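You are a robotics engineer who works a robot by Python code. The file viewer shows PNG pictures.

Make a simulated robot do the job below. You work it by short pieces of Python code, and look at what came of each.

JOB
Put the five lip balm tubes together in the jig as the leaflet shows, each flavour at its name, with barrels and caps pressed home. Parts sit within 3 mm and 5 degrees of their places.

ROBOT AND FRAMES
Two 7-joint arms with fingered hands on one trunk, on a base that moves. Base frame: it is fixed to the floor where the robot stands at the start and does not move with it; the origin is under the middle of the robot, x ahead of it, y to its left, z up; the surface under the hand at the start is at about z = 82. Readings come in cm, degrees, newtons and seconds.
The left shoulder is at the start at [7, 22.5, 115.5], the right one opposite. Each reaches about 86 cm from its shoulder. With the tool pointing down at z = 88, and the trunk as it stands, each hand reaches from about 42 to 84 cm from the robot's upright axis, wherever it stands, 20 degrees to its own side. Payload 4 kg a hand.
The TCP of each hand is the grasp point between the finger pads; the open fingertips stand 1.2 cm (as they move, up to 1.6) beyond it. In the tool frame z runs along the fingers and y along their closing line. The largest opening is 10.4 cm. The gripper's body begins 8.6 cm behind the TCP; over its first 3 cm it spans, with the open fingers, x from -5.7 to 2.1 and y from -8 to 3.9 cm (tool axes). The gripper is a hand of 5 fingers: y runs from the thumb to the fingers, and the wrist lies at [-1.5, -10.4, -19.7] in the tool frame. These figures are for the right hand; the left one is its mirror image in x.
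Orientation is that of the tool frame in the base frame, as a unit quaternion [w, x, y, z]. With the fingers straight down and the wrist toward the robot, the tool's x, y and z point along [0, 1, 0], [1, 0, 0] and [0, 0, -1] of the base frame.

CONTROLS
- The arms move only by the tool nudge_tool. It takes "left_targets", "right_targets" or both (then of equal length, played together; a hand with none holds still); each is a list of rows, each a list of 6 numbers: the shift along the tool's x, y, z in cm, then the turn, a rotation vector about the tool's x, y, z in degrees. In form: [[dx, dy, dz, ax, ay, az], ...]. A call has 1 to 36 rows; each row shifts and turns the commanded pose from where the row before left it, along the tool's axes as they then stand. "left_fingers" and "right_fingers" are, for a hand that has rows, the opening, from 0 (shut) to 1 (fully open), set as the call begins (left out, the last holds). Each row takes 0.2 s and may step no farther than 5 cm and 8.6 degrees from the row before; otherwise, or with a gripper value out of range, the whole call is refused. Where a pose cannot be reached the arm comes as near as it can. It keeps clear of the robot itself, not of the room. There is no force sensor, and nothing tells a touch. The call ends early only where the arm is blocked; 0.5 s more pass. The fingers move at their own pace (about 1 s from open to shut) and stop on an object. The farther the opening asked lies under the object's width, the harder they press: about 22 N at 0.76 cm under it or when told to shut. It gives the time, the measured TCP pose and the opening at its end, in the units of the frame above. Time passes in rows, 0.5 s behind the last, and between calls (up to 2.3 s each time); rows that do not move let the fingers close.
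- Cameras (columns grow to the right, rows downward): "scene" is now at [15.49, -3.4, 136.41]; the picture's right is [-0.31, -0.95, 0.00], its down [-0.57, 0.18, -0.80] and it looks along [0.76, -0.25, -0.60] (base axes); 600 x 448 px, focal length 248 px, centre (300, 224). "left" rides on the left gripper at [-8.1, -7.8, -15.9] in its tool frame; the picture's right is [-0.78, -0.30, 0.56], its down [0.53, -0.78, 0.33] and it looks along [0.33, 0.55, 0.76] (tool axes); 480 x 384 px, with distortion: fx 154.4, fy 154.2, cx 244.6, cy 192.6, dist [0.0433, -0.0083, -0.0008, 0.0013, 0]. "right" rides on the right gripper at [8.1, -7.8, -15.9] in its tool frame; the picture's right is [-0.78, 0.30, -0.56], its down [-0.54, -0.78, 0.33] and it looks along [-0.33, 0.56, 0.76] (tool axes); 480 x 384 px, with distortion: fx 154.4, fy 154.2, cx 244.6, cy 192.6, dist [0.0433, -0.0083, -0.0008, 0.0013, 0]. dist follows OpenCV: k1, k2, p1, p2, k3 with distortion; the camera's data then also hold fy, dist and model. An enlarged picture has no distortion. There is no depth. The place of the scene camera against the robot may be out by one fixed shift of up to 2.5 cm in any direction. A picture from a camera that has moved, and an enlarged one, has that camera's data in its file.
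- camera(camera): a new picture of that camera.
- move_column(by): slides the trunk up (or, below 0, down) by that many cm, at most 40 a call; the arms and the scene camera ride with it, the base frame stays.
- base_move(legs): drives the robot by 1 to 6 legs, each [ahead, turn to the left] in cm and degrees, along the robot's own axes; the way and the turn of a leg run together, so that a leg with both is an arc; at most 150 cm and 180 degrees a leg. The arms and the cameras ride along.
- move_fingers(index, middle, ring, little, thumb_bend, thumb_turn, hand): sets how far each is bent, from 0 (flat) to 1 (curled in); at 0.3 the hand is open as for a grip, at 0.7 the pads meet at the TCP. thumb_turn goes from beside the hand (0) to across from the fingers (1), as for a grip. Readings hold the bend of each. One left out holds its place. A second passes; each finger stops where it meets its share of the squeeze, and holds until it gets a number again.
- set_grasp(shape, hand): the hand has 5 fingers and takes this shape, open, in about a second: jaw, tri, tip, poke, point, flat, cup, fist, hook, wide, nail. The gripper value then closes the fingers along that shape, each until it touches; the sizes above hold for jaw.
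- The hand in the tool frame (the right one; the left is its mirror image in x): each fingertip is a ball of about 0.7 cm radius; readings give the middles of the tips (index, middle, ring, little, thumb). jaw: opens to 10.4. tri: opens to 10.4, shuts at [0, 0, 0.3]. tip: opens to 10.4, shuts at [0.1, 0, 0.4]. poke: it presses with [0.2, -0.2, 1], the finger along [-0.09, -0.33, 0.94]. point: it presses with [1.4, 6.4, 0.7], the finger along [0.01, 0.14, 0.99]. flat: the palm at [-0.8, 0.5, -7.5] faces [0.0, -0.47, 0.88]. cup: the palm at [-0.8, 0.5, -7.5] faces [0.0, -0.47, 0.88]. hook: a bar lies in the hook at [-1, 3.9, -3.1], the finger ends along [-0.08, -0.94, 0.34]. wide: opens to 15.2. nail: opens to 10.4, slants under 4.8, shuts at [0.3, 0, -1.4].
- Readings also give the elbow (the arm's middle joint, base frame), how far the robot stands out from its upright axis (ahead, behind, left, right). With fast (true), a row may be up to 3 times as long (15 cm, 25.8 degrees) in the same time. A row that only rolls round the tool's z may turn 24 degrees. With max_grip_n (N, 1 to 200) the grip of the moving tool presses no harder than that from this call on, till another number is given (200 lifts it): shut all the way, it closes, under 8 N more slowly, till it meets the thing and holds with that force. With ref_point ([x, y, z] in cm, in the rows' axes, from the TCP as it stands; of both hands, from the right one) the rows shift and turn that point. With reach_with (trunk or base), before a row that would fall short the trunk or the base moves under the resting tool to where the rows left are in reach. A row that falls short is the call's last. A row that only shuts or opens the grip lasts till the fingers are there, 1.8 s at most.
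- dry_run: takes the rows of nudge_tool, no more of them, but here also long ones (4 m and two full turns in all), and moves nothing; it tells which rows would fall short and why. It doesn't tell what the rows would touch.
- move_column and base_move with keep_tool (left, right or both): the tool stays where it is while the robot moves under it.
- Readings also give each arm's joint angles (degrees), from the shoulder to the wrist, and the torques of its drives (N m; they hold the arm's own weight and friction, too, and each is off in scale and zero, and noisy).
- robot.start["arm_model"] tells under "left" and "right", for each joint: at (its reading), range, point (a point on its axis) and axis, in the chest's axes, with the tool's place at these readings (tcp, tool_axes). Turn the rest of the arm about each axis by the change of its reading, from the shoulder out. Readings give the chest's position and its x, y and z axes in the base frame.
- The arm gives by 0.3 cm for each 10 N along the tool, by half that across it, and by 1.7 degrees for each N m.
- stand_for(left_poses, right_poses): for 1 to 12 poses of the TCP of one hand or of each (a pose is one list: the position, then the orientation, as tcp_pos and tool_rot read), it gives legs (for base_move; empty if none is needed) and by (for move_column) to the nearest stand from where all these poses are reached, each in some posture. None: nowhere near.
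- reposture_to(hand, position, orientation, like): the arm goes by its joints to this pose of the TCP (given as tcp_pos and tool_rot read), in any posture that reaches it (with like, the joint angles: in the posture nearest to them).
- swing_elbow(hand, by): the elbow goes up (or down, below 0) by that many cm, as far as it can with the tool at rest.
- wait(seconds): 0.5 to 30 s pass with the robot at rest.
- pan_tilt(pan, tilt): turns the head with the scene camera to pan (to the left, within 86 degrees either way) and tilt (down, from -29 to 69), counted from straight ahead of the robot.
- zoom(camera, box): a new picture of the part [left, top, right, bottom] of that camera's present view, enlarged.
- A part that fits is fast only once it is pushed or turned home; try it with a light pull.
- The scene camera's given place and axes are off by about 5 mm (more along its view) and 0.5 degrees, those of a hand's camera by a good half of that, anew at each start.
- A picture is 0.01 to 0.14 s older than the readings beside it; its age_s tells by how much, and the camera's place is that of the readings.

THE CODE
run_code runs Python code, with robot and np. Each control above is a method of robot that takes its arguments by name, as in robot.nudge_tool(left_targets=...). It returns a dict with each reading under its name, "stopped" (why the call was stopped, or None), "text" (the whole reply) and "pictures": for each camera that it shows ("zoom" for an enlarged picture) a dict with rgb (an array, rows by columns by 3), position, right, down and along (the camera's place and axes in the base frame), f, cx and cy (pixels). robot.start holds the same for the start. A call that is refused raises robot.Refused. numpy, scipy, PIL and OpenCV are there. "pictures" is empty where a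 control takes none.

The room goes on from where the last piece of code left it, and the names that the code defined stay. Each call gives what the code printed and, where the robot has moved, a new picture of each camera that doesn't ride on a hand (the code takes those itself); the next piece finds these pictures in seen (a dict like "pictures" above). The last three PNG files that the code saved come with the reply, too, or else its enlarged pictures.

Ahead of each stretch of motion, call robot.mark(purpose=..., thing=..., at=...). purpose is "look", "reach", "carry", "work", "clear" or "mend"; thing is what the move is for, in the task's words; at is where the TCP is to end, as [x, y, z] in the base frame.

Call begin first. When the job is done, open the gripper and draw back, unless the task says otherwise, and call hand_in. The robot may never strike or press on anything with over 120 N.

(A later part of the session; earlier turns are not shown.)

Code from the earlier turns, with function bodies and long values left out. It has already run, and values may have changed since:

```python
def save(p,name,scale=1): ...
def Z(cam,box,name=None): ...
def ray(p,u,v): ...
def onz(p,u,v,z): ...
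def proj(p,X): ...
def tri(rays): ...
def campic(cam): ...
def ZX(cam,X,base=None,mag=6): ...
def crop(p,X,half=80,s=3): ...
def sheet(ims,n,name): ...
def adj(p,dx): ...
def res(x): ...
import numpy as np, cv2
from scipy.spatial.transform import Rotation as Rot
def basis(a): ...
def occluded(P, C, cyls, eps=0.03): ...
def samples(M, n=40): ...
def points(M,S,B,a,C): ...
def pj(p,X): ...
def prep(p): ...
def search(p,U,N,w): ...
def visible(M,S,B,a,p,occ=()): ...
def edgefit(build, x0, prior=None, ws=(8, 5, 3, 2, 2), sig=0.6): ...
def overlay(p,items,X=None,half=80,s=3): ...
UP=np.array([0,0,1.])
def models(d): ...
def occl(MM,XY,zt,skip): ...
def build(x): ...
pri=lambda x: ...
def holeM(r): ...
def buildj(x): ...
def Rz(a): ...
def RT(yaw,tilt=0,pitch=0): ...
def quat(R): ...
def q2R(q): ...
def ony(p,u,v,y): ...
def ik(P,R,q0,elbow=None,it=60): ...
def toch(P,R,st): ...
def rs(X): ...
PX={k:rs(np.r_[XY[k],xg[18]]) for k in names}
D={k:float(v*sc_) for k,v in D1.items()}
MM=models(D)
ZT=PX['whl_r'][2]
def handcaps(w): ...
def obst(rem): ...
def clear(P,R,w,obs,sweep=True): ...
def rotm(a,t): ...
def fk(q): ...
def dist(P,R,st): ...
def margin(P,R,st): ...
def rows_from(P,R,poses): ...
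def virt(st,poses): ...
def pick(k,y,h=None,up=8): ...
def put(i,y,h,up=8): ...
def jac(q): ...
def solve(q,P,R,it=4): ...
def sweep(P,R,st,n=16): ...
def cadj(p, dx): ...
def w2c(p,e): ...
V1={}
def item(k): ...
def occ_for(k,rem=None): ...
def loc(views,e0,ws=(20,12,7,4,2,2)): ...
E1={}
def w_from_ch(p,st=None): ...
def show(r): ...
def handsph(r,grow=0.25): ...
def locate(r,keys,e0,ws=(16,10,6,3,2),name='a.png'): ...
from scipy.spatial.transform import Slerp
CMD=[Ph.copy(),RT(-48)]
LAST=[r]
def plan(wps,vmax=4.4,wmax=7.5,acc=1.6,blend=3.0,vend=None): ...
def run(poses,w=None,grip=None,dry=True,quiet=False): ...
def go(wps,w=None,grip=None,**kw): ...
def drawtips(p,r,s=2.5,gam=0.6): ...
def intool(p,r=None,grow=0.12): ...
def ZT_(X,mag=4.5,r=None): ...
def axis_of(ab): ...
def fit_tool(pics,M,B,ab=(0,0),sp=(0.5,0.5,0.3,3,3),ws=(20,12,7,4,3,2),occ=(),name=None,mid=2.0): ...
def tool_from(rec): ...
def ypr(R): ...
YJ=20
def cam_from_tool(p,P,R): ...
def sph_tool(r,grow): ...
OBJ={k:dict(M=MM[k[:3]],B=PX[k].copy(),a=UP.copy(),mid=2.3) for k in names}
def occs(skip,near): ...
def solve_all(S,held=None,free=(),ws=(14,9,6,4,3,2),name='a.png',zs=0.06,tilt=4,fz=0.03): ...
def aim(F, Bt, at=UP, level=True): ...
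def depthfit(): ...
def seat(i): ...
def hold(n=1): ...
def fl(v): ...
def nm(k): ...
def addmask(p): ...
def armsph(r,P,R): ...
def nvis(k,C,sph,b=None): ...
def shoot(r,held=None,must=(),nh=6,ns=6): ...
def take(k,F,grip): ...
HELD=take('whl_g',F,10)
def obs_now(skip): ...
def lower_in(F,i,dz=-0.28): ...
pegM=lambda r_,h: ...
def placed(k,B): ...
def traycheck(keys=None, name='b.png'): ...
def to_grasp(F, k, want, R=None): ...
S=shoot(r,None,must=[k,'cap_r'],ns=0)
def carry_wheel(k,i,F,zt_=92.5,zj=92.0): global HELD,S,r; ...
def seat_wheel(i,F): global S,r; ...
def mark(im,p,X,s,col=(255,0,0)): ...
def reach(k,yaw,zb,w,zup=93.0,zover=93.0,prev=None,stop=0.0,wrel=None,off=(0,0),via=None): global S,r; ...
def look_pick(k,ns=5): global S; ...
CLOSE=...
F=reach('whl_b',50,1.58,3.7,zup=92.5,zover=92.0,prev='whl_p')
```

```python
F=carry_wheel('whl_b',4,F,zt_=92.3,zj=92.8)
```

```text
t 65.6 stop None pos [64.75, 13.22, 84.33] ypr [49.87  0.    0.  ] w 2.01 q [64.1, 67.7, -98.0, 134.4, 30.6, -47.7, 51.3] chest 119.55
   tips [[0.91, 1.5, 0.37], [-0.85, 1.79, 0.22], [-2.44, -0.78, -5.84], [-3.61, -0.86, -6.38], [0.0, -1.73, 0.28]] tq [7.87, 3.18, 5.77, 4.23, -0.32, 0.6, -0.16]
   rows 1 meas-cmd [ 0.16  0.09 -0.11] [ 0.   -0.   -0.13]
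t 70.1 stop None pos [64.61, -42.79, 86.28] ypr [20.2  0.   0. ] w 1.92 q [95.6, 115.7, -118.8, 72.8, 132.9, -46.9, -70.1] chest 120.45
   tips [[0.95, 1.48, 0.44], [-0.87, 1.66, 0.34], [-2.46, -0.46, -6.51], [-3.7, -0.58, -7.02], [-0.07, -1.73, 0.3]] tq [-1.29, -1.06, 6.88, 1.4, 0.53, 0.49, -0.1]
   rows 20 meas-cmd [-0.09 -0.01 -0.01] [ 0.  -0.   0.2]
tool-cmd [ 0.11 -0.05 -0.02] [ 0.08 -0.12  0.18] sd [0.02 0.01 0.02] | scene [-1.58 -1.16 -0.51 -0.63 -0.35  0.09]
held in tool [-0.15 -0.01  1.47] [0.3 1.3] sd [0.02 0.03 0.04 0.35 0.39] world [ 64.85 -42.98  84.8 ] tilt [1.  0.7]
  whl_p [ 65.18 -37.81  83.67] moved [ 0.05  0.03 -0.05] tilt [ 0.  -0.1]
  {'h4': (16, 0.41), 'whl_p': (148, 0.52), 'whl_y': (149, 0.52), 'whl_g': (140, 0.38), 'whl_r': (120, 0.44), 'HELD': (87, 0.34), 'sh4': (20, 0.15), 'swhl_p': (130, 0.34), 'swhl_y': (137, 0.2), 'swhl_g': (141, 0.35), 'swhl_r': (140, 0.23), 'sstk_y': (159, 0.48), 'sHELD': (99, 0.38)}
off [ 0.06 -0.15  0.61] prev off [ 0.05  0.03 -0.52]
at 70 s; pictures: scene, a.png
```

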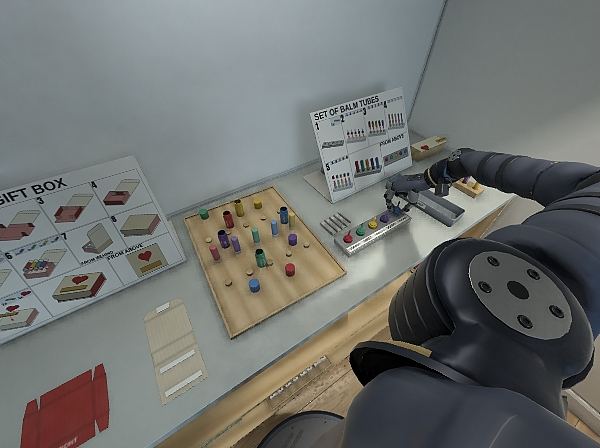

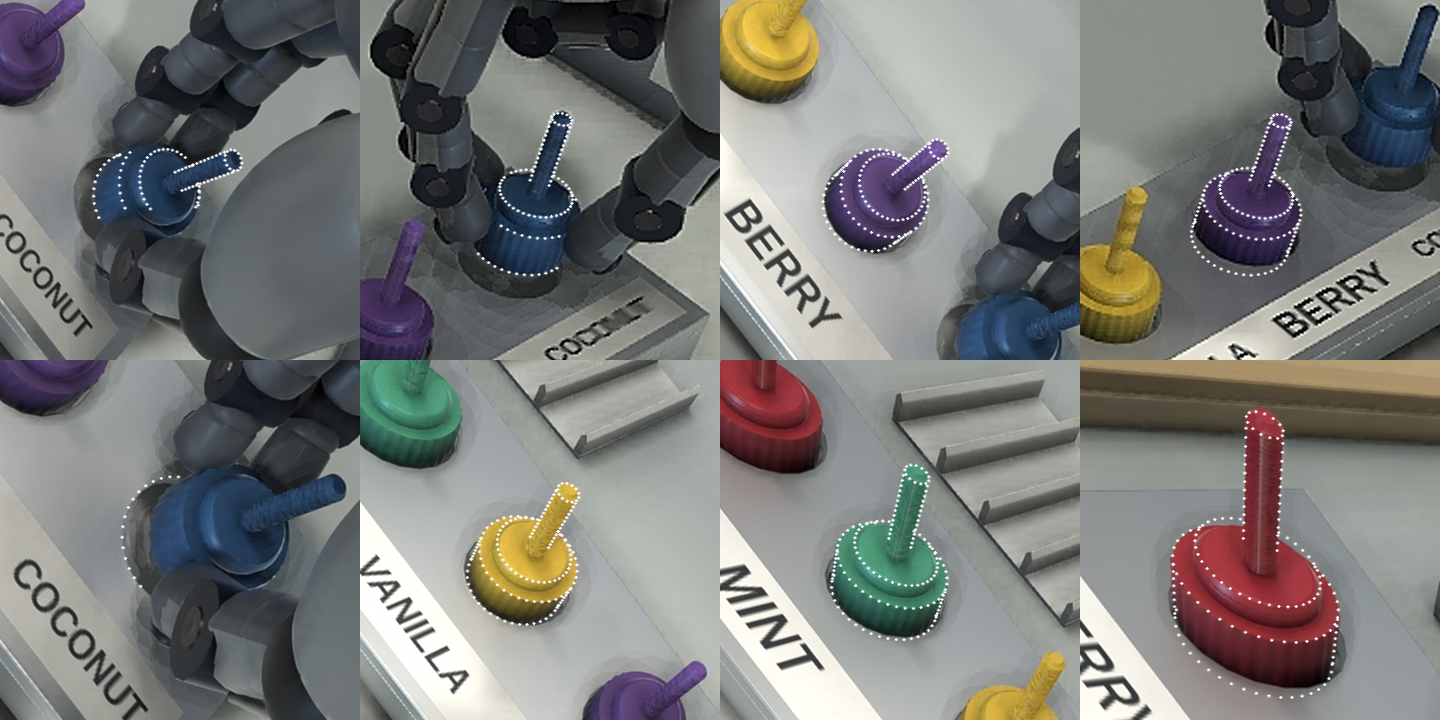

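```python
WV=[(k_,cam_from_tool(p,F['P'],F['R'])) for k_,p in S['hand'].items() if k_[:3]=='whl']
WV+=[(k_,cadj(p,F['es'])) for k_,p in S['scene'].items() if k_[:3]=='whl']
F=seat_wheel(4,F)
traycheck()
def big(p,X,half=110,s=4,gam=0.6):
    im=crop(p,X,half,s); return np.clip((im/255.)**gam*255,0,255).astype(np.uint8)
sheet([big(p,OBJ[k_]['B']+[0,0,2],130,2.5) for k_,p in WV[1:4:2]]+[big(p,OBJ[k_]['B']+[0,0,3.5],130,2.5) for k_,p,_ in CLOSE if k_ in('bar_y','bar_r')],2,'b.png')
```

```text
t 71.2 stop None pos [64.57, -42.57, 85.41] ypr [19.69 -1.11  0.22] w 1.93 q [97.6, 116.2, -121.2, 72.8, 134.1, -45.6, -71.5] chest 120.45
   tips [[0.95, 1.48, 0.44], [-0.87, 1.66, 0.34], [-2.46, -0.46, -6.51], [-3.7, -0.58, -7.02], [-0.07, -1.73, 0.3]] tq [-0.91, -1.63, 5.89, 2.22, 0.52, 0.09, -0.14]
   rows 4 meas-cmd [-0.04  0.08  0.  ] [-0.07  0.06 -0.3 ]
tool-cmd [0.19 0.02 0.07] [-0.09  0.11 -0.19] sd [0.02 0.   0.02] | scene [-1.56 -1.16 -0.48 -0.64 -0.36  0.06]
held in tool [-0.11 -0.07  1.42] [-0.5  1.7] sd [0.02 0.03 0.03 0.35 0.41] world [ 64.8  -42.75  84.06] tilt [ 0.8 -0.4]
  {'whl_p': (140, 0.48), 'whl_y': (152, 0.51), 'whl_g': (138, 0.63), 'whl_r': (93, 0.83), 'HELD': (83, 0.45), 'swhl_p': (134, 0.38), 'swhl_y': (138, 0.23), 'swhl_g': (139, 0.34), 'swhl_r': (140, 0.26), 'sstk_y': (159, 0.36), 'scap_p': (92, 0.25), 'sHELD': (98, 0.48)}
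off [ 0.    0.08 -0.13]
tray check: 15 seen, doubtful: [] hidden: []
at 71 s; pictures: scene, a.png, b.png
```

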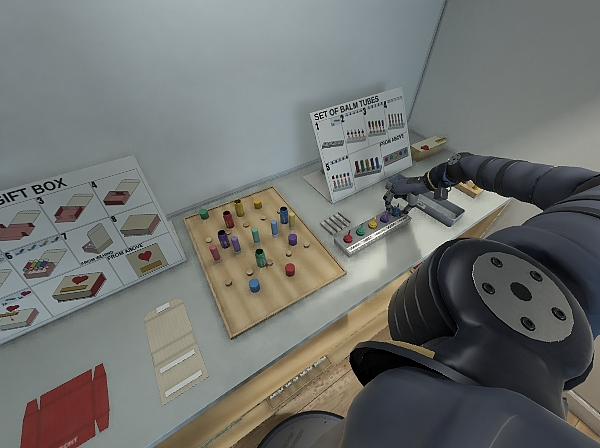

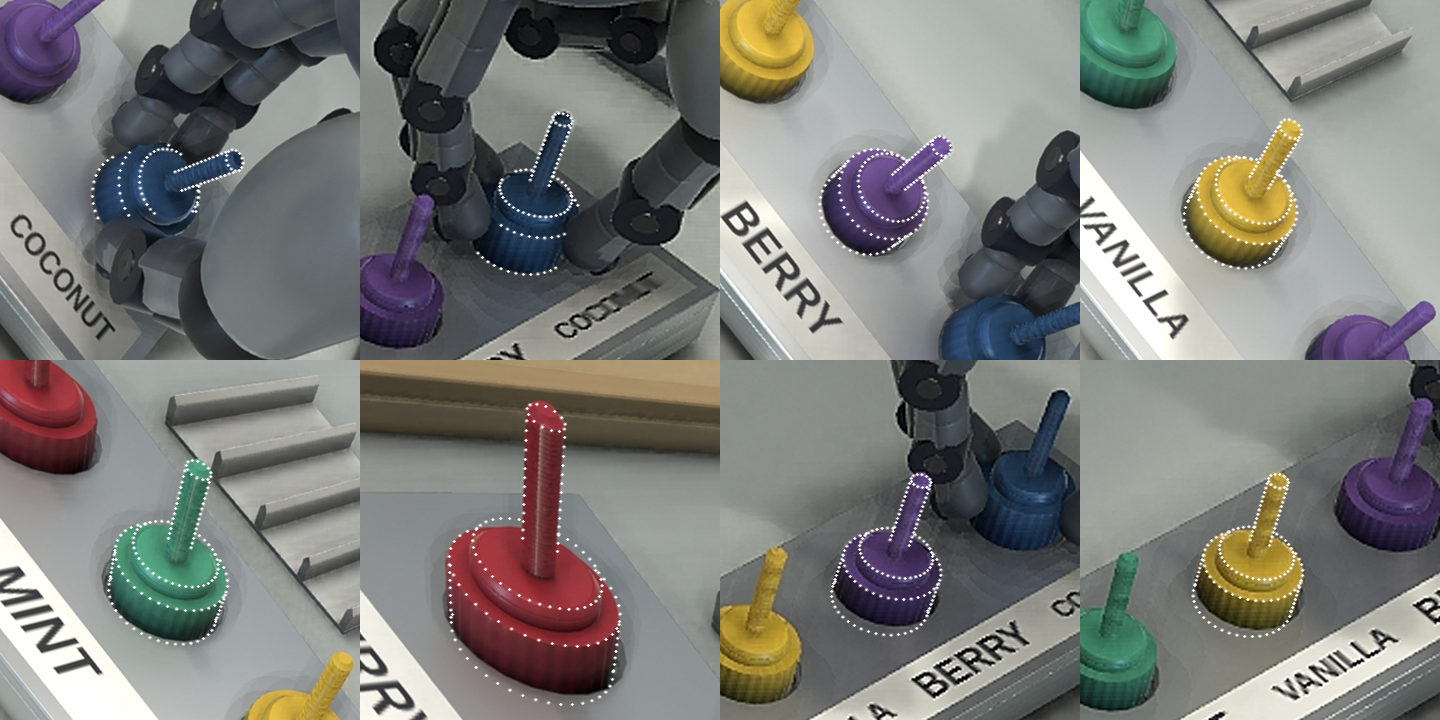

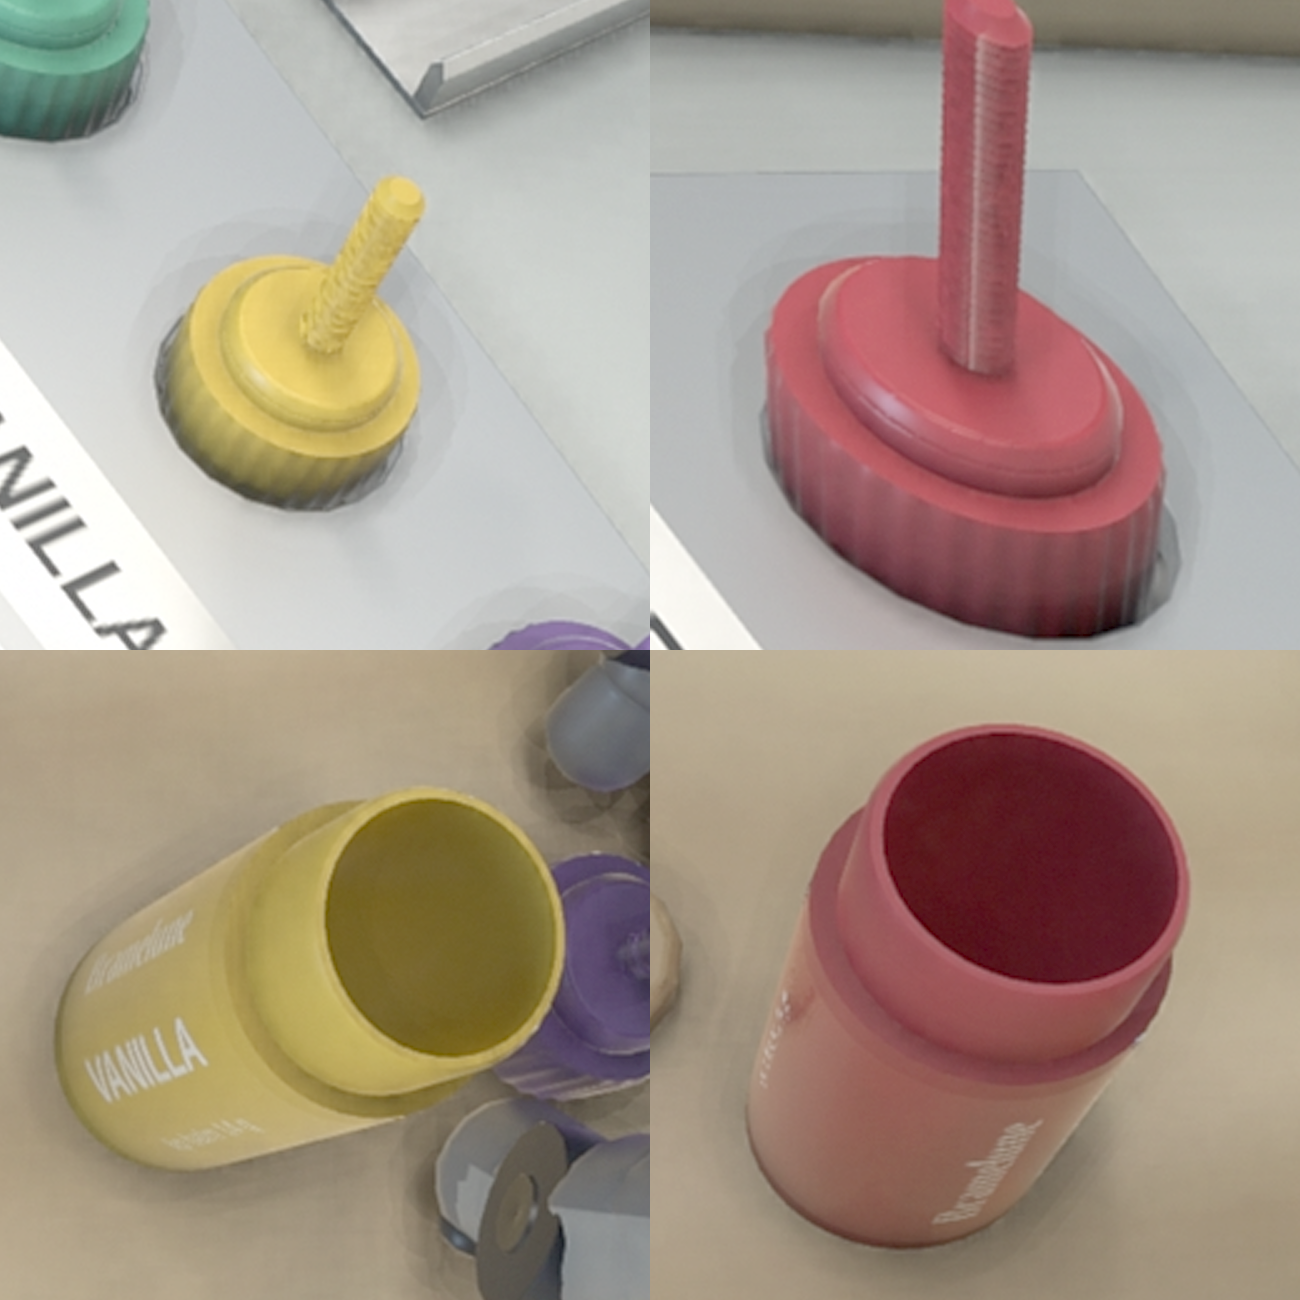

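```python
def whlM(wr,wh,hr,hh,sr,sh,seated=True):
    return dict(cyl=[(wr,0,wh),(0.96,wh,1.72),(hr,1.72,hh),(sr,hh,sh)],circ=[(wr,wh),(hr,hh),(sr-0.03,sh)],side=[(wr,0.75,wh-0.05),(sr,hh+0.3,sh-0.15)])
ks=sorted(set(k_ for k_,_ in WV))
x0=np.r_[1.25,1.38,0.85,1.84,0.246,4.44,np.concatenate([OBJ[k_]['B'][:2] for k_ in ks])]
bw=lambda x:[(p,whlM(*x[:6]),np.r_[x[6+2*ks.index(k_):][:2],83.69],UP,()) for k_,p in WV]
x,sd,info=edgefit(bw,x0,None,ws=(5,3,2,2)); print(x[:6].round(3),(x[6:]-x0[6:]).round(2),info)
ims=[overlay(o[0],[o[1:]],o[2]+[0,0,2.3],130,2) for o in bw(x)[1:4]]
xw=x
def barM(br,bh,nr,nh,ir): return dict(cyl=[(br,0,bh),(nr,bh,nh)],circ=[(br,0.03),(br,bh),(nr,nh-0.02),(ir,nh)],side=[(br,0.1,bh-0.1),(nr,bh+0.2,nh-0.1)])
BV=[(k_,p,o) for k_,p,o in CLOSE if k_[:3]=='bar']+[(k_,cadj(V1[k_,'scene'],E1['scene']),occs(k_,OBJ[k_]['B'])) for k_ in('bar_y','bar_r','bar_p')]
ks=['bar_y','bar_r','bar_p']
x0=np.r_[D['br'],D['bh'],1.08,D['nh'],D['ir'],np.concatenate([OBJ[k_]['B'][:2] for k_ in ks])]
bb=lambda x:[(p,barM(*x[:5]),np.r_[x[5+2*ks.index(k_):][:2],ZT],UP,o) for k_,p,o in BV]
x,sd,info=edgefit(bb,x0,None,ws=(3,2,2)); print(x[:5].round(3),(x[5:]-x0[5:]).round(2),info)
ims+=[overlay(o[0],[o[1:]],o[2]+[0,0,3.5],130,2) for o in bb(x)[:3]]; xb=x
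sheet(ims,3,'a.png')
```

```text
[1.248 1.376 0.874 1.79  0.246 4.461] [ 0.    0.   -0.01 -0.01 -0.   -0.   -0.   -0.  ] [(119, 0.37), (119, 0.34), (117, 0.26), (108, 0.36), (114, 0.41), (120, 0.13), (122, 0.2), (118, 0.19)]
[1.298 4.446 1.069 5.661 0.996] [ 0.01  0.    0.   -0.   -0.    0.01] [(184, 0.5), (187, 0.27), (146, 0.45), (192, 0.4), (195, 0.4), (194, 0.39)]
at 71 s; pictures: a.png
```

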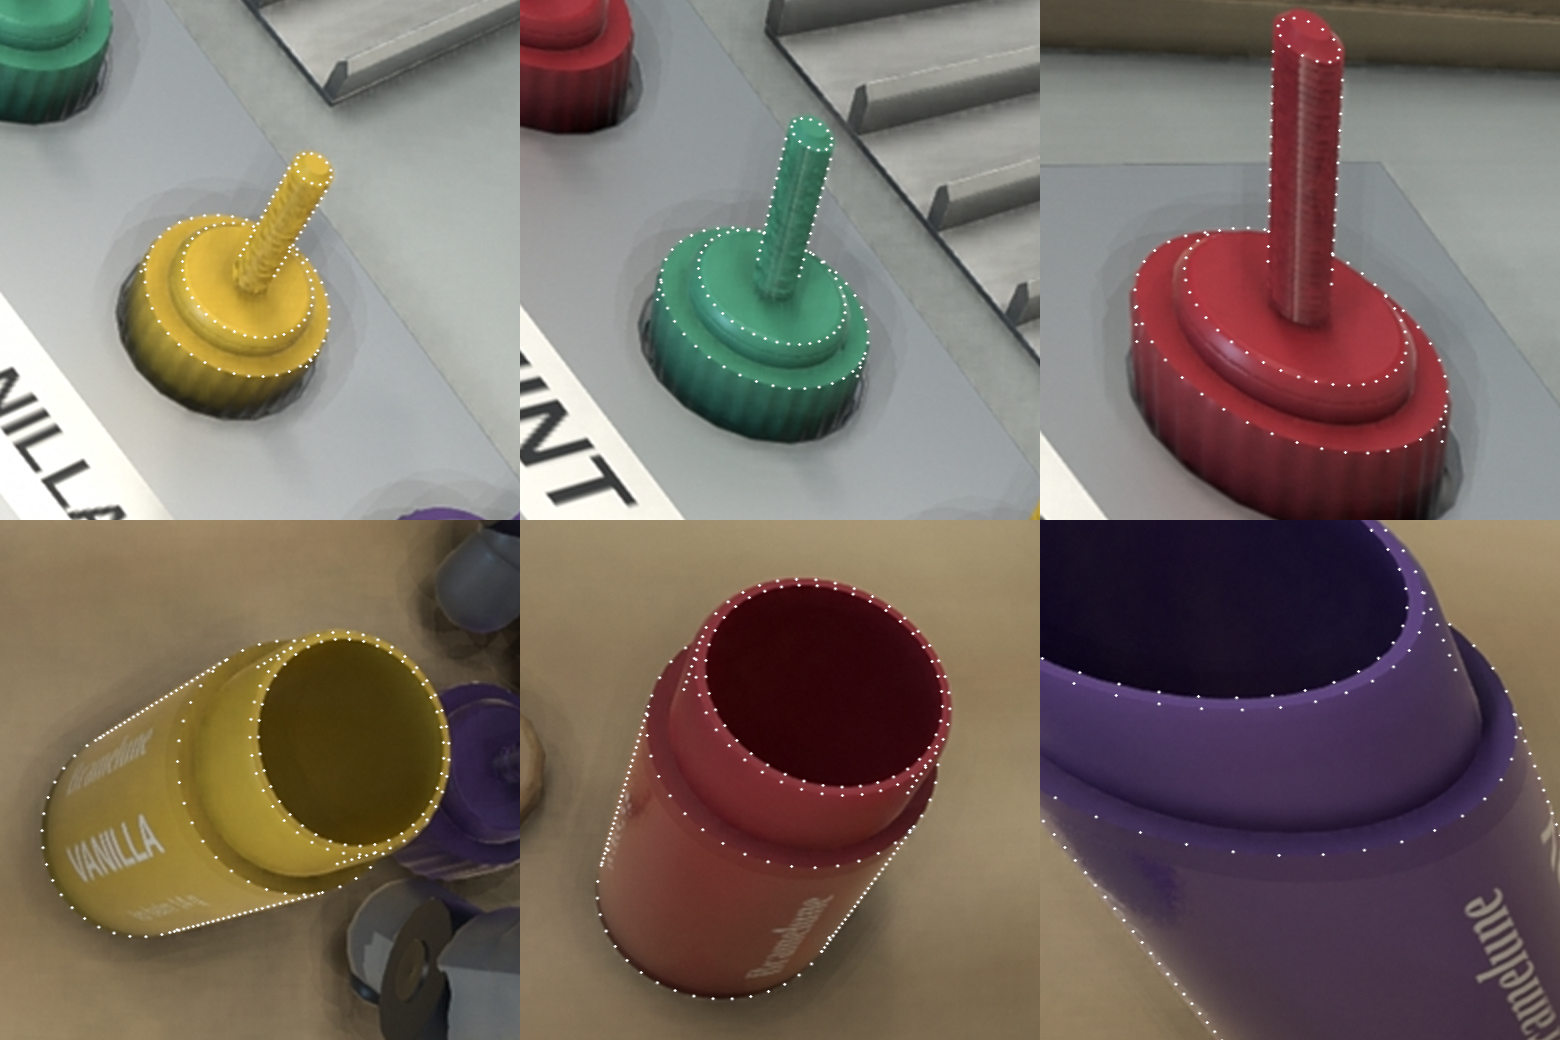

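```python
MM['whlS']=whlM(1.248,1.376,0.874,1.80,0.246,4.46)
MM['bar']=barM(1.298,4.446,1.069,5.66,0.996); MM['bar']['side'][1]=(1.11,4.65,5.45); MM['bar']['cyl'][1]=(1.1,4.446,5.66)
ZH=83.69
placed('whl_b',seat(4)); del OBJ['h4']
for k_ in OBJ:
    if k_[:3]=='whl': OBJ[k_]['M']=MM['whlS']; OBJ[k_]['B'][2]=ZH; OBJ[k_]['mid']=2.5
    if k_[:3]=='bar': OBJ[k_]['M']=MM['bar']; OBJ[k_]['mid']=3.0
    if k_[:3]=='stk': OBJ[k_]['mid']=3.2
    if k_[:3]=='cap': OBJ[k_]['mid']=1.5
r=run([(CMD[0]-[0,0,0.15],CMD[1])],quiet=True)
F=reach('bar_r',35,4.1,3.9,zup=92.5,zover=92.5,prev='whl_b')
```

```text
t 77.5 stop None pos [93.72, 2.02, 86.98] ypr [35.08  0.1  -0.31] w 3.98 q [74.6, 57.2, -91.3, 76.6, 84.6, -37.3, 0.4] chest 120.51
   tips [[0.85, 2.69, 0.4], [-0.91, 2.67, 0.37], [-2.54, -0.69, -5.61], [-3.7, -0.82, -6.23], [0.09, -2.67, 0.27]] tq [13.78, 3.0, 7.83, 1.84, 0.15, 0.89, -0.18]
   rows 19 meas-cmd [0.21 0.02 0.02] [-0.31 -0.1   0.08]
tool-cmd [0.38 0.2  0.01] [-0.11  0.04  0.1 ] sd [0.   0.   0.01] | scene [-1.51 -1.27 -0.54 -0.7  -0.38 -0.1 ]
  bar_r [93.62  2.03 82.84] moved [-0.01 -0.03  0.01] tilt [0.2 0.1]
  {'bar_r': (160, 0.53), 'bar_p': (160, 0.36), 'cap_g': (50, 0.6), 'stk_p': (26, 1.54), 'cap_y': (92, 0.49), 'stk_g': (136, 0.56), 'sbar_r': (147, 0.44), 'sbar_p': (168, 0.53), 'scap_g': (93, 0.32), 'sstk_p': (157, 0.53), 'scap_y': (92, 0.18)}
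part in tool [ 0.02 -0.31  4.14]
at 78 s; pictures: scene, a.png
```

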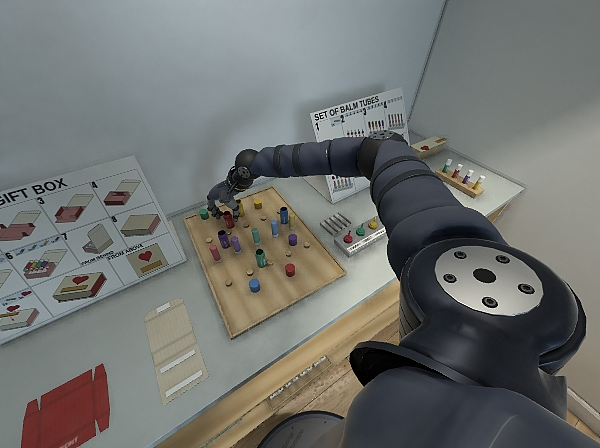

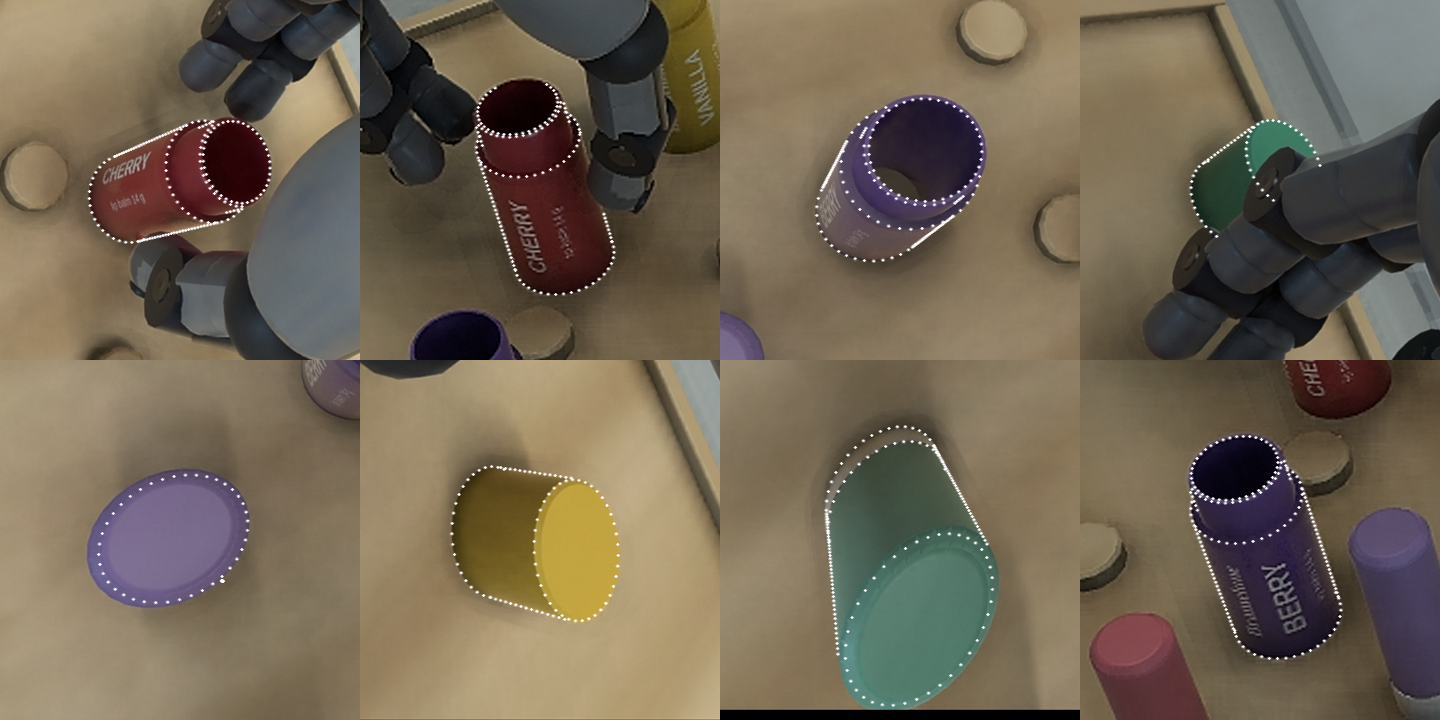

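```python
def centre(k,F,want,tol=0.1):
    Bt=F['R'].T@(OBJ[k]['B']-F['P']); d=Bt-np.array(want)
    if np.hypot(d[0],d[1]*0.8)<tol and abs(d[2])<0.15: return F
    G=to_grasp(F,k,want); run([(G,CMD[1])],dry=False,quiet=True)
    return look_pick(k,ns=0)
def grip(k,F,N):
    global HELD,S
    HELD=take(k,F,N); HELD['mid']={'bar':3.0,'stk':3.2,'cap':1.4}[k[:3]]
    S=shoot(LAST[0],HELD,ns=4); F=solve_all(S,HELD,zs=0.05,ws=(10,6,4,3,2))
    HELD['B'],HELD['ab']=F['Bt'],F['ab']; return F
F=centre('bar_r',F,[0.0,0.08,4.1])
F=grip('bar_r',F,20)
```

```text
tool-cmd [ 0.37  0.09 -0.  ] [-0.21 -0.13 -0.01] sd [0.   0.   0.01] | scene [-1.61 -1.11 -0.49 -0.61 -0.31 -0.  ]
  bar_r [93.61  2.05 82.85] moved [-0.01  0.01  0.01] tilt [0.1 0.1]
  {'bar_r': (167, 0.43), 'bar_p': (160, 0.4), 'cap_g': (57, 0.51), 'stk_p': (27, 0.87), 'stk_g': (124, 0.69), 'cap_y': (90, 0.51)}
part in tool [0.11 0.15 4.09]
t 79.4 stop None pos [93.36, 1.74, 86.97] ypr [35.08  0.05 -0.15] w 1.92 q [74.5, 58.0, -91.3, 77.6, 84.3, -37.2, 0.7] chest 120.51
   tips [[0.86, 1.4, 0.39], [-0.94, 1.43, 0.4], [-2.54, -0.71, -5.71], [-3.71, -0.79, -6.4], [0.0, -1.84, 0.15]] tq [13.79, 2.74, 7.8, 1.86, 0.06, 0.9, -0.12]
   rows 1 meas-cmd [ 0.18 -0.05  0.04] [-0.15 -0.05  0.08]
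tool-cmd [ 0.37  0.12 -0.  ] [-0.18 -0.12  0.09] sd [0.   0.   0.01] | scene [-1.5  -1.17 -0.47 -0.63 -0.39 -0.07]
held in tool [ 0.12 -0.13  4.03] [-1.  -0.3] sd [0.02 0.02 0.04 0.19 0.2 ] world [93.37  1.92 82.89] tilt [ 0.2 -0.8]
  {'bar_p': (159, 0.85), 'cap_g': (64, 0.65), 'stk_p': (29, 1.51), 'stk_g': (121, 0.54), 'cap_y': (90, 0.53), 'stk_r': (137, 0.45), 'HELD': (106, 0.58), 'sbar_p': (169, 0.47), 'scap_g': (93, 0.31), 'sstk_p': (160, 0.58), 'sstk_g': (154, 0.27), 'sHELD': (97, 0.27)}
at 79 s; pictures: scene, a.png
```

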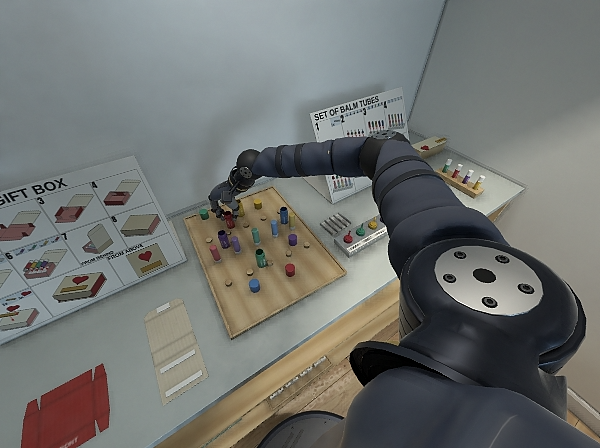

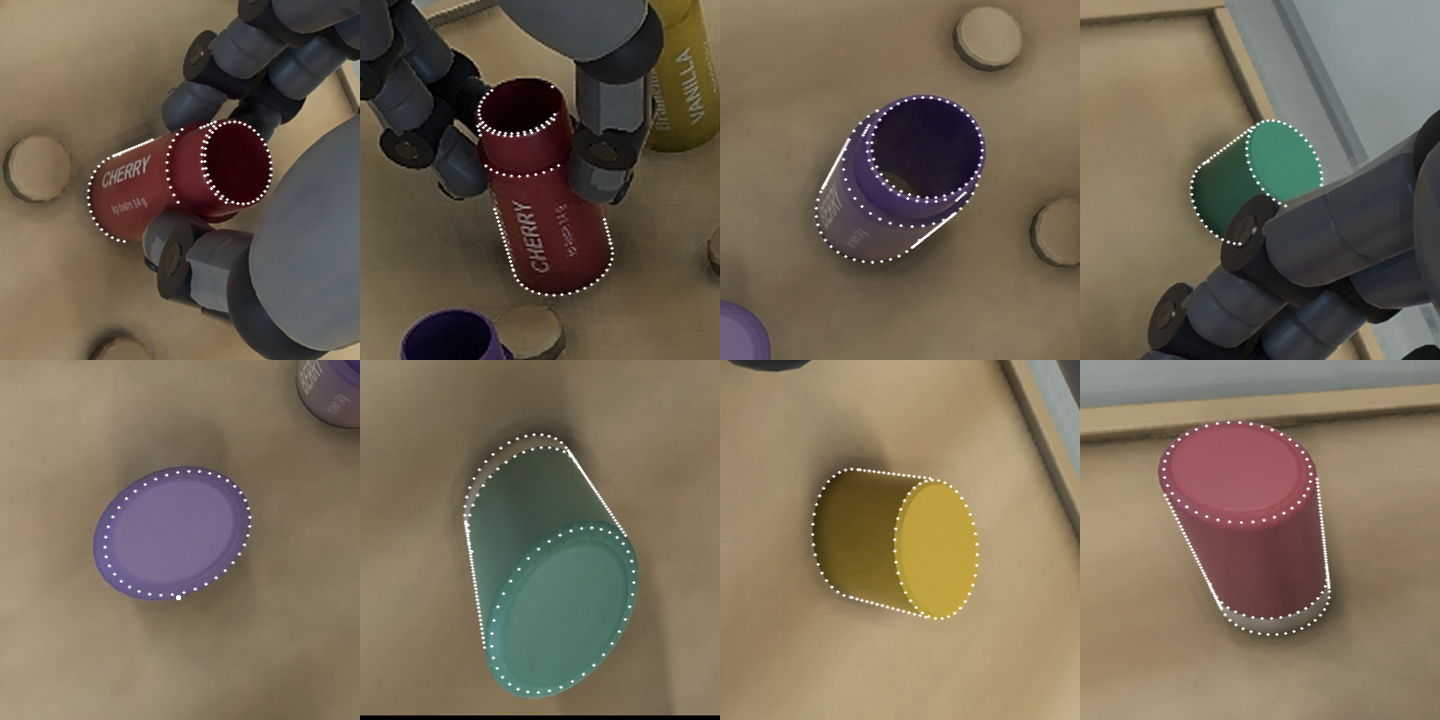

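```python
SV=[(k_,cam_from_tool(p,F['P'],F['R']),occs(k_,OBJ[k_]['B'])) for k_,p in S['hand'].items() if k_[:3]=='stk']+[(k_,cadj(p,F['es']),occs(k_,OBJ[k_]['B'])) for k_,p in S['scene'].items() if k_[:3]=='stk']
ERR={i:np.array(e) for i,e in enumerate([(0.15,-0.02,-0.03),(0.1,-0.05,0.0),(0.2,-0.03,-0.1),(0.26,0.07,0.07),(0.15,-0.02,0.02)])}
def pose_for(Bw,yaw,i):
    # commanded pose that should put the held part's bottom at Bw, axis upright
    R=RT(yaw); a=R@axis_of(HELD['ab']); R=Rot.from_rotvec(np.cross(a,UP)).as_matrix()@R
    return np.array(Bw)-R@HELD['B']-ERR[i],R
def carry(i,Bw,zbot,zbot2=None,yaw=None,must=(),free=(),slow=False,blend=1.6):
    global r,S
    T,R=pose_for(Bw,yaw or YJ,i); h=HELD['B'][2]
    robot.mark(purpose='carry',thing=nm(HELD['k']),at=fl(T))
    r=go([(np.r_[CMD[0][:2],zbot+h],CMD[1],1.5),(np.r_[T[:2],(zbot2 or zbot)+h],R,blend),(T,R)],acc=1.1,vend=0.35)
    return look_put(must,free)
def look_put(must=(),free=(),ws=(14,9,6,4,3,2),zs=0.05):
    global S
    S=shoot(LAST[0],HELD,must=must)
    F=solve_all(S,HELD,free=[k_ for k_ in free if k_ in S['hand'] or k_ in S['scene']],zs=zs,ws=ws,fz=0.02)
    HELD['B'],HELD['ab']=F['Bt'],F['ab']
    for k_,(B,a) in F['free'].items(): OBJ[k_]['B'][:2]=B[:2]
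    print('off',(F['B']-OBJ[must[0]]['B']).round(2)); return F
F=carry(0,OBJ['whl_r']['B']+[0,0,2.35],90.8,must=['whl_r','whl_g','whl_b'],free=['whl_r','whl_b'])
```

```text
t 82.9 stop None pos [66.17, -22.56, 90.3] ypr [19.79  0.33 -0.93] w 1.66 q [80.4, 120.0, -105.3, 118.0, 88.6, -30.5, -10.3] chest 120.46
   tips [[0.86, 1.4, 0.39], [-0.88, 1.39, 0.34], [-2.56, -0.4, -6.48], [-3.67, -0.52, -7.12], [0.13, -1.83, 0.29]] tq [-1.32, 2.3, 5.37, 2.53, 0.2, 0.26, -0.2]
   rows 15 meas-cmd [0.02 0.24 0.2 ] [ 0.01  0.06 -0.21]
tool-cmd [0.27 0.13 0.12] [ 0.05 -0.05 -0.13] sd [0.01 0.01 0.01] | scene [-1.56 -1.13 -0.45 -0.63 -0.35  0.03]
held in tool [ 0.07 -0.23  3.96] [0.3 1. ] sd [0.02 0.02 0.03 0.2  0.17] world [ 66.19 -22.75  86.26] tilt [0.7 1.6]
  whl_r [ 66.35 -22.99  83.69] moved [ 0.21 -0.17  0.  ] tilt [ 0.2 -0.1]
  whl_b [ 64.87 -42.84  83.69] moved [ 0.07 -0.01  0.  ] tilt [ 0.5 -0.4]
  {'whl_r': (18, 0.67), 'whl_g': (50, 0.68), 'whl_b': (89, 0.49), 'whl_y': (118, 0.38), 'whl_p': (111, 0.36), 'cap_p': (92, 0.57), 'HELD': (109, 0.56), 'swhl_r': (27, 0.96), 'swhl_g': (52, 0.58), 'swhl_b': (57, 0.42), 'scap_p': (91, 0.22), 'sstk_y': (159, 0.38), 'scap_r': (92, 0.53), 'sHELD': (121, 0.55)}
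off [-0.15  0.25  2.57]
at 83 s; pictures: scene, a.png
```

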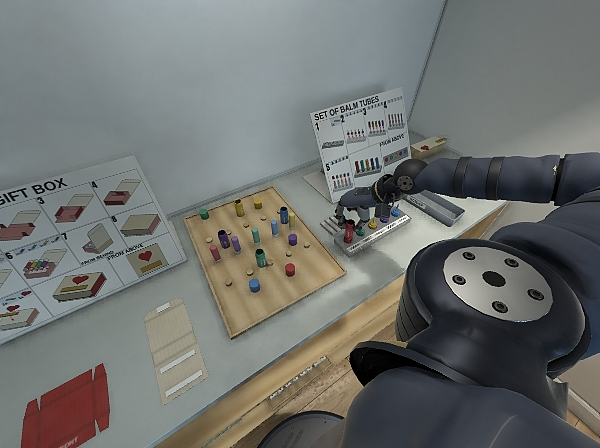

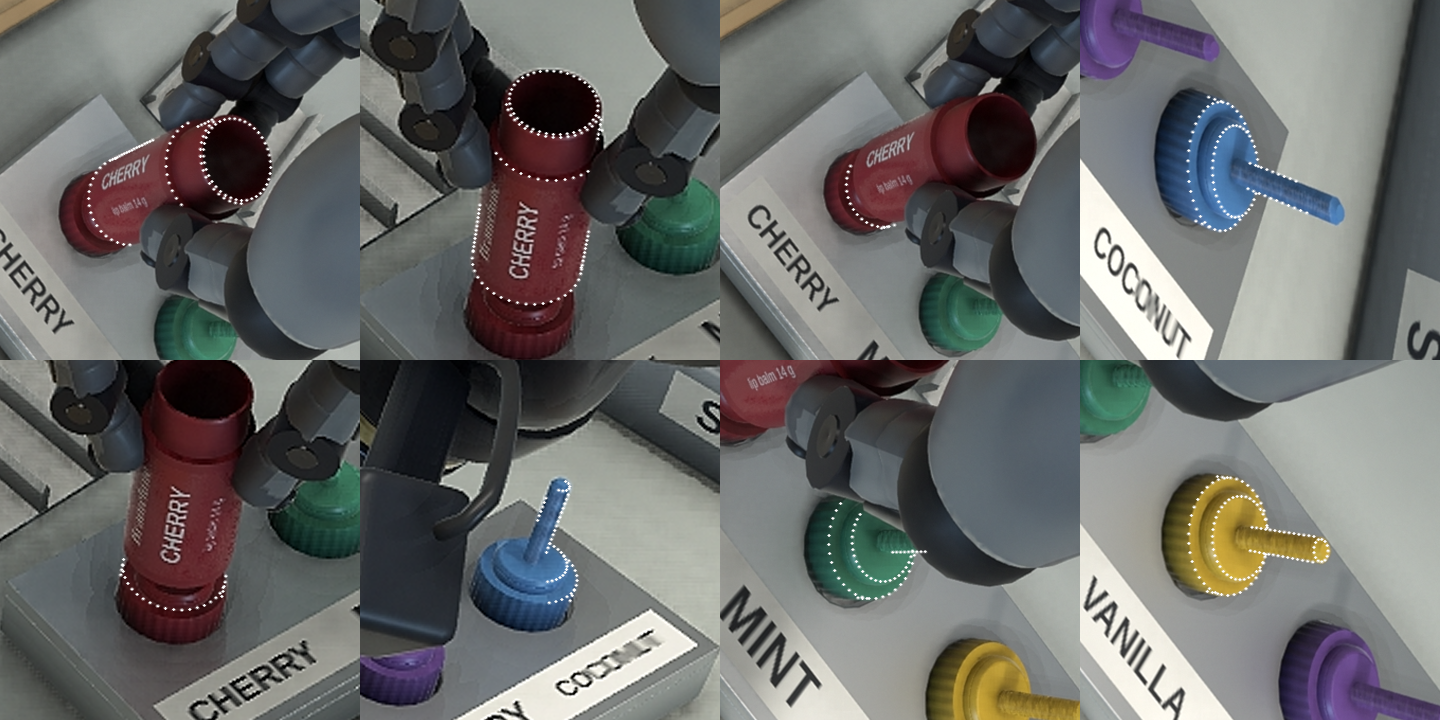

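```python
OBJ['whl_r']['B']=np.array([66.13,-22.82,ZH])
def adjust(F,Bw,n=3,level=True):
    P,R=aim(F,np.array(Bw),level=level); sl=Slerp([0,1],Rot.from_matrix([CMD[1],R])); P0_=CMD[0].copy(); out=[]
    for j in range(1,n+1):
        a=min(1,j/(n-1)) if n>1 else 1; z=j/n
        out.append((np.r_[P0_[:2]*(1-a)+P[:2]*a,P0_[2]*(1-z)+P[2]*z],sl(a).as_matrix()))
    return out
r=run(adjust(F,OBJ['whl_r']['B']+[0,0,1.95]))
F=look_put(must=['whl_r'],ws=(6,4,3,2))
```

```text
t 83.7 stop None pos [66.2, -22.74, 90.08] ypr [19.95 -1.17  0.12] w 1.64 q [81.4, 120.6, -106.9, 117.0, 92.5, -28.7, -14.6] chest 120.43
   tips [[0.86, 1.4, 0.39], [-0.88, 1.39, 0.34], [-2.56, -0.4, -6.48], [-3.67, -0.52, -7.12], [0.13, -1.83, 0.29]] tq [-2.14, 1.48, 3.21, 1.64, 0.04, -0.21, -0.27]
   rows 3 meas-cmd [0.16 0.24 0.6 ] [-0.06 -0.24 -0.04]
tool-cmd [ 0.04  0.11 -0.04] [-0.52  0.15 -0.  ] sd [0.01 0.02 0.02] | scene [-1.61 -1.27 -0.43 -0.73 -0.32 -0.06]
held in tool [ 0.11 -0.22  3.94] [-0.4  0.9] sd [0.02 0.02 0.04 0.21 0.21] world [ 65.88 -22.84  85.51] tilt [ 0.3 -0.2]
  {'whl_r': (3, 1.64), 'whl_y': (44, 0.68), 'whl_p': (32, 1.06), 'cap_p': (35, 1.69), 'stk_y': (113, 0.69), 'cap_r': (3, 0.32), 'HELD': (107, 0.5), 'swhl_r': (20, 0.82), 'scap_p': (91, 0.19), 'sstk_y': (159, 0.39), 'scap_r': (92, 0.37), 'sbar_b': (172, 0.32), 'sstk_b': (162, 0.34), 'sHELD': (81, 0.71)}
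off [-0.25 -0.02  1.82]
at 84 s; pictures: scene, a.png
```

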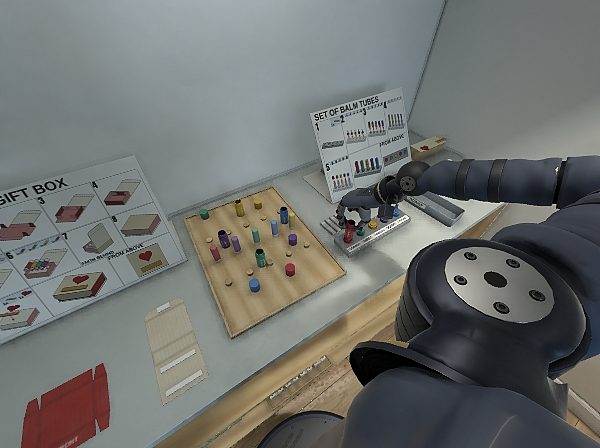

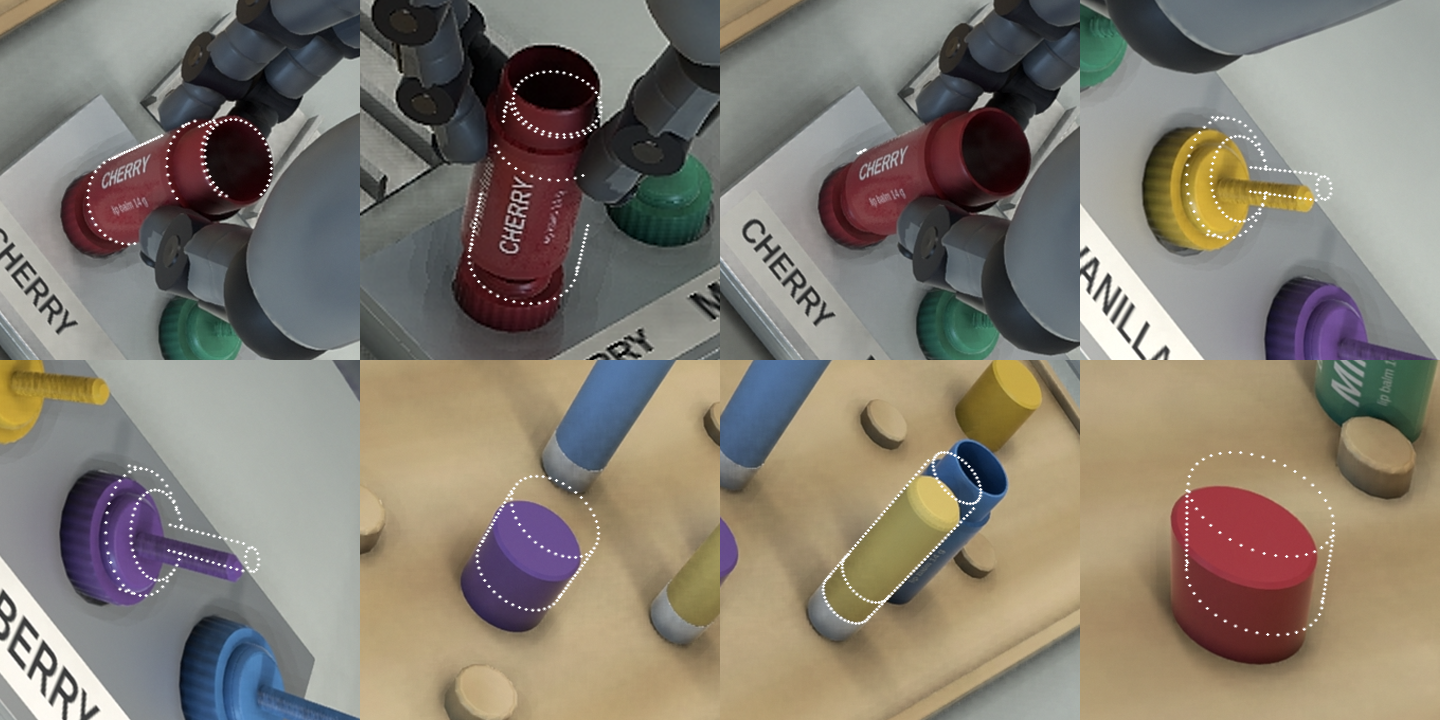

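```python
def shoot_meas(r,held,**kw):
    sv=[CMD[0].copy(),CMD[1].copy()]
    CMD[0]=np.array(r['right_tcp_pos'])+[0.2,0.0,-0.02]; CMD[1]=q2R(r['right_tool_rot'])
    try: S=shoot(r,held,**kw)
    finally: CMD[0],CMD[1]=sv
    return S
HELD['B']=np.array([0.1,-0.22,3.95]); HELD['ab']=np.array([-0.3,0.9])
S=shoot_meas(r,HELD,must=['whl_r'])
F=solve_all(S,HELD,zs=0.08); print('tool',F['P'].round(2),'cmd',CMD[0].round(2),'off',(F['B']-OBJ['whl_r']['B']).round(2))
ph_=cam_from_tool(ZX('right',F['B']+[0,0,2.5],cam_from_tool(campic('right'),F['P'],F['R']),6),F['P'],F['R'])
sheet([big(ph_,F['B']+[0,0,2.5],190,2,0.5),big(cadj(S['held']['scene'],F['es']),F['B']+[0,0,1.5],95,4,0.5)],2,'b.png')
pg=cadj(V1['bar_g','right'],E1['right'])
sheet([big(pg,PX['bar_g']+[0,0,3],70,5,0.5)],1,'c.png')
```

```text
tool-cmd [-0.08 -0.04 -0.01] [-0.08 -0.22 -0.16] sd [0.01 0.01 0.01] | scene [-1.52 -1.17 -0.4  -0.66 -0.39  0.02]
held in tool [ 0.13 -0.24  3.86] [-0.4  0.9] sd [0.02 0.02 0.04 0.2  0.21] world [ 66.14 -22.71  86.19] tilt [-0.3 -0.5]
  {'whl_r': (22, 0.59), 'whl_g': (53, 0.71), 'whl_y': (116, 0.43), 'whl_p': (107, 0.38), 'cap_p': (91, 0.51), 'stk_y': (153, 0.53), 'HELD': (108, 0.67), 'swhl_r': (31, 0.35), 'scap_p': (91, 0.23), 'sstk_y': (159, 0.36), 'scap_r': (92, 0.39), 'sbar_b': (172, 0.36), 'sstk_b': (162, 0.32), 'sHELD': (121, 0.44)}
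tool [ 66.32 -22.78  90.05] cmd [ 66.04 -22.98  89.48] off [0.01 0.11 2.5 ]
at 84 s; pictures: a.png, b.png, c.png
```

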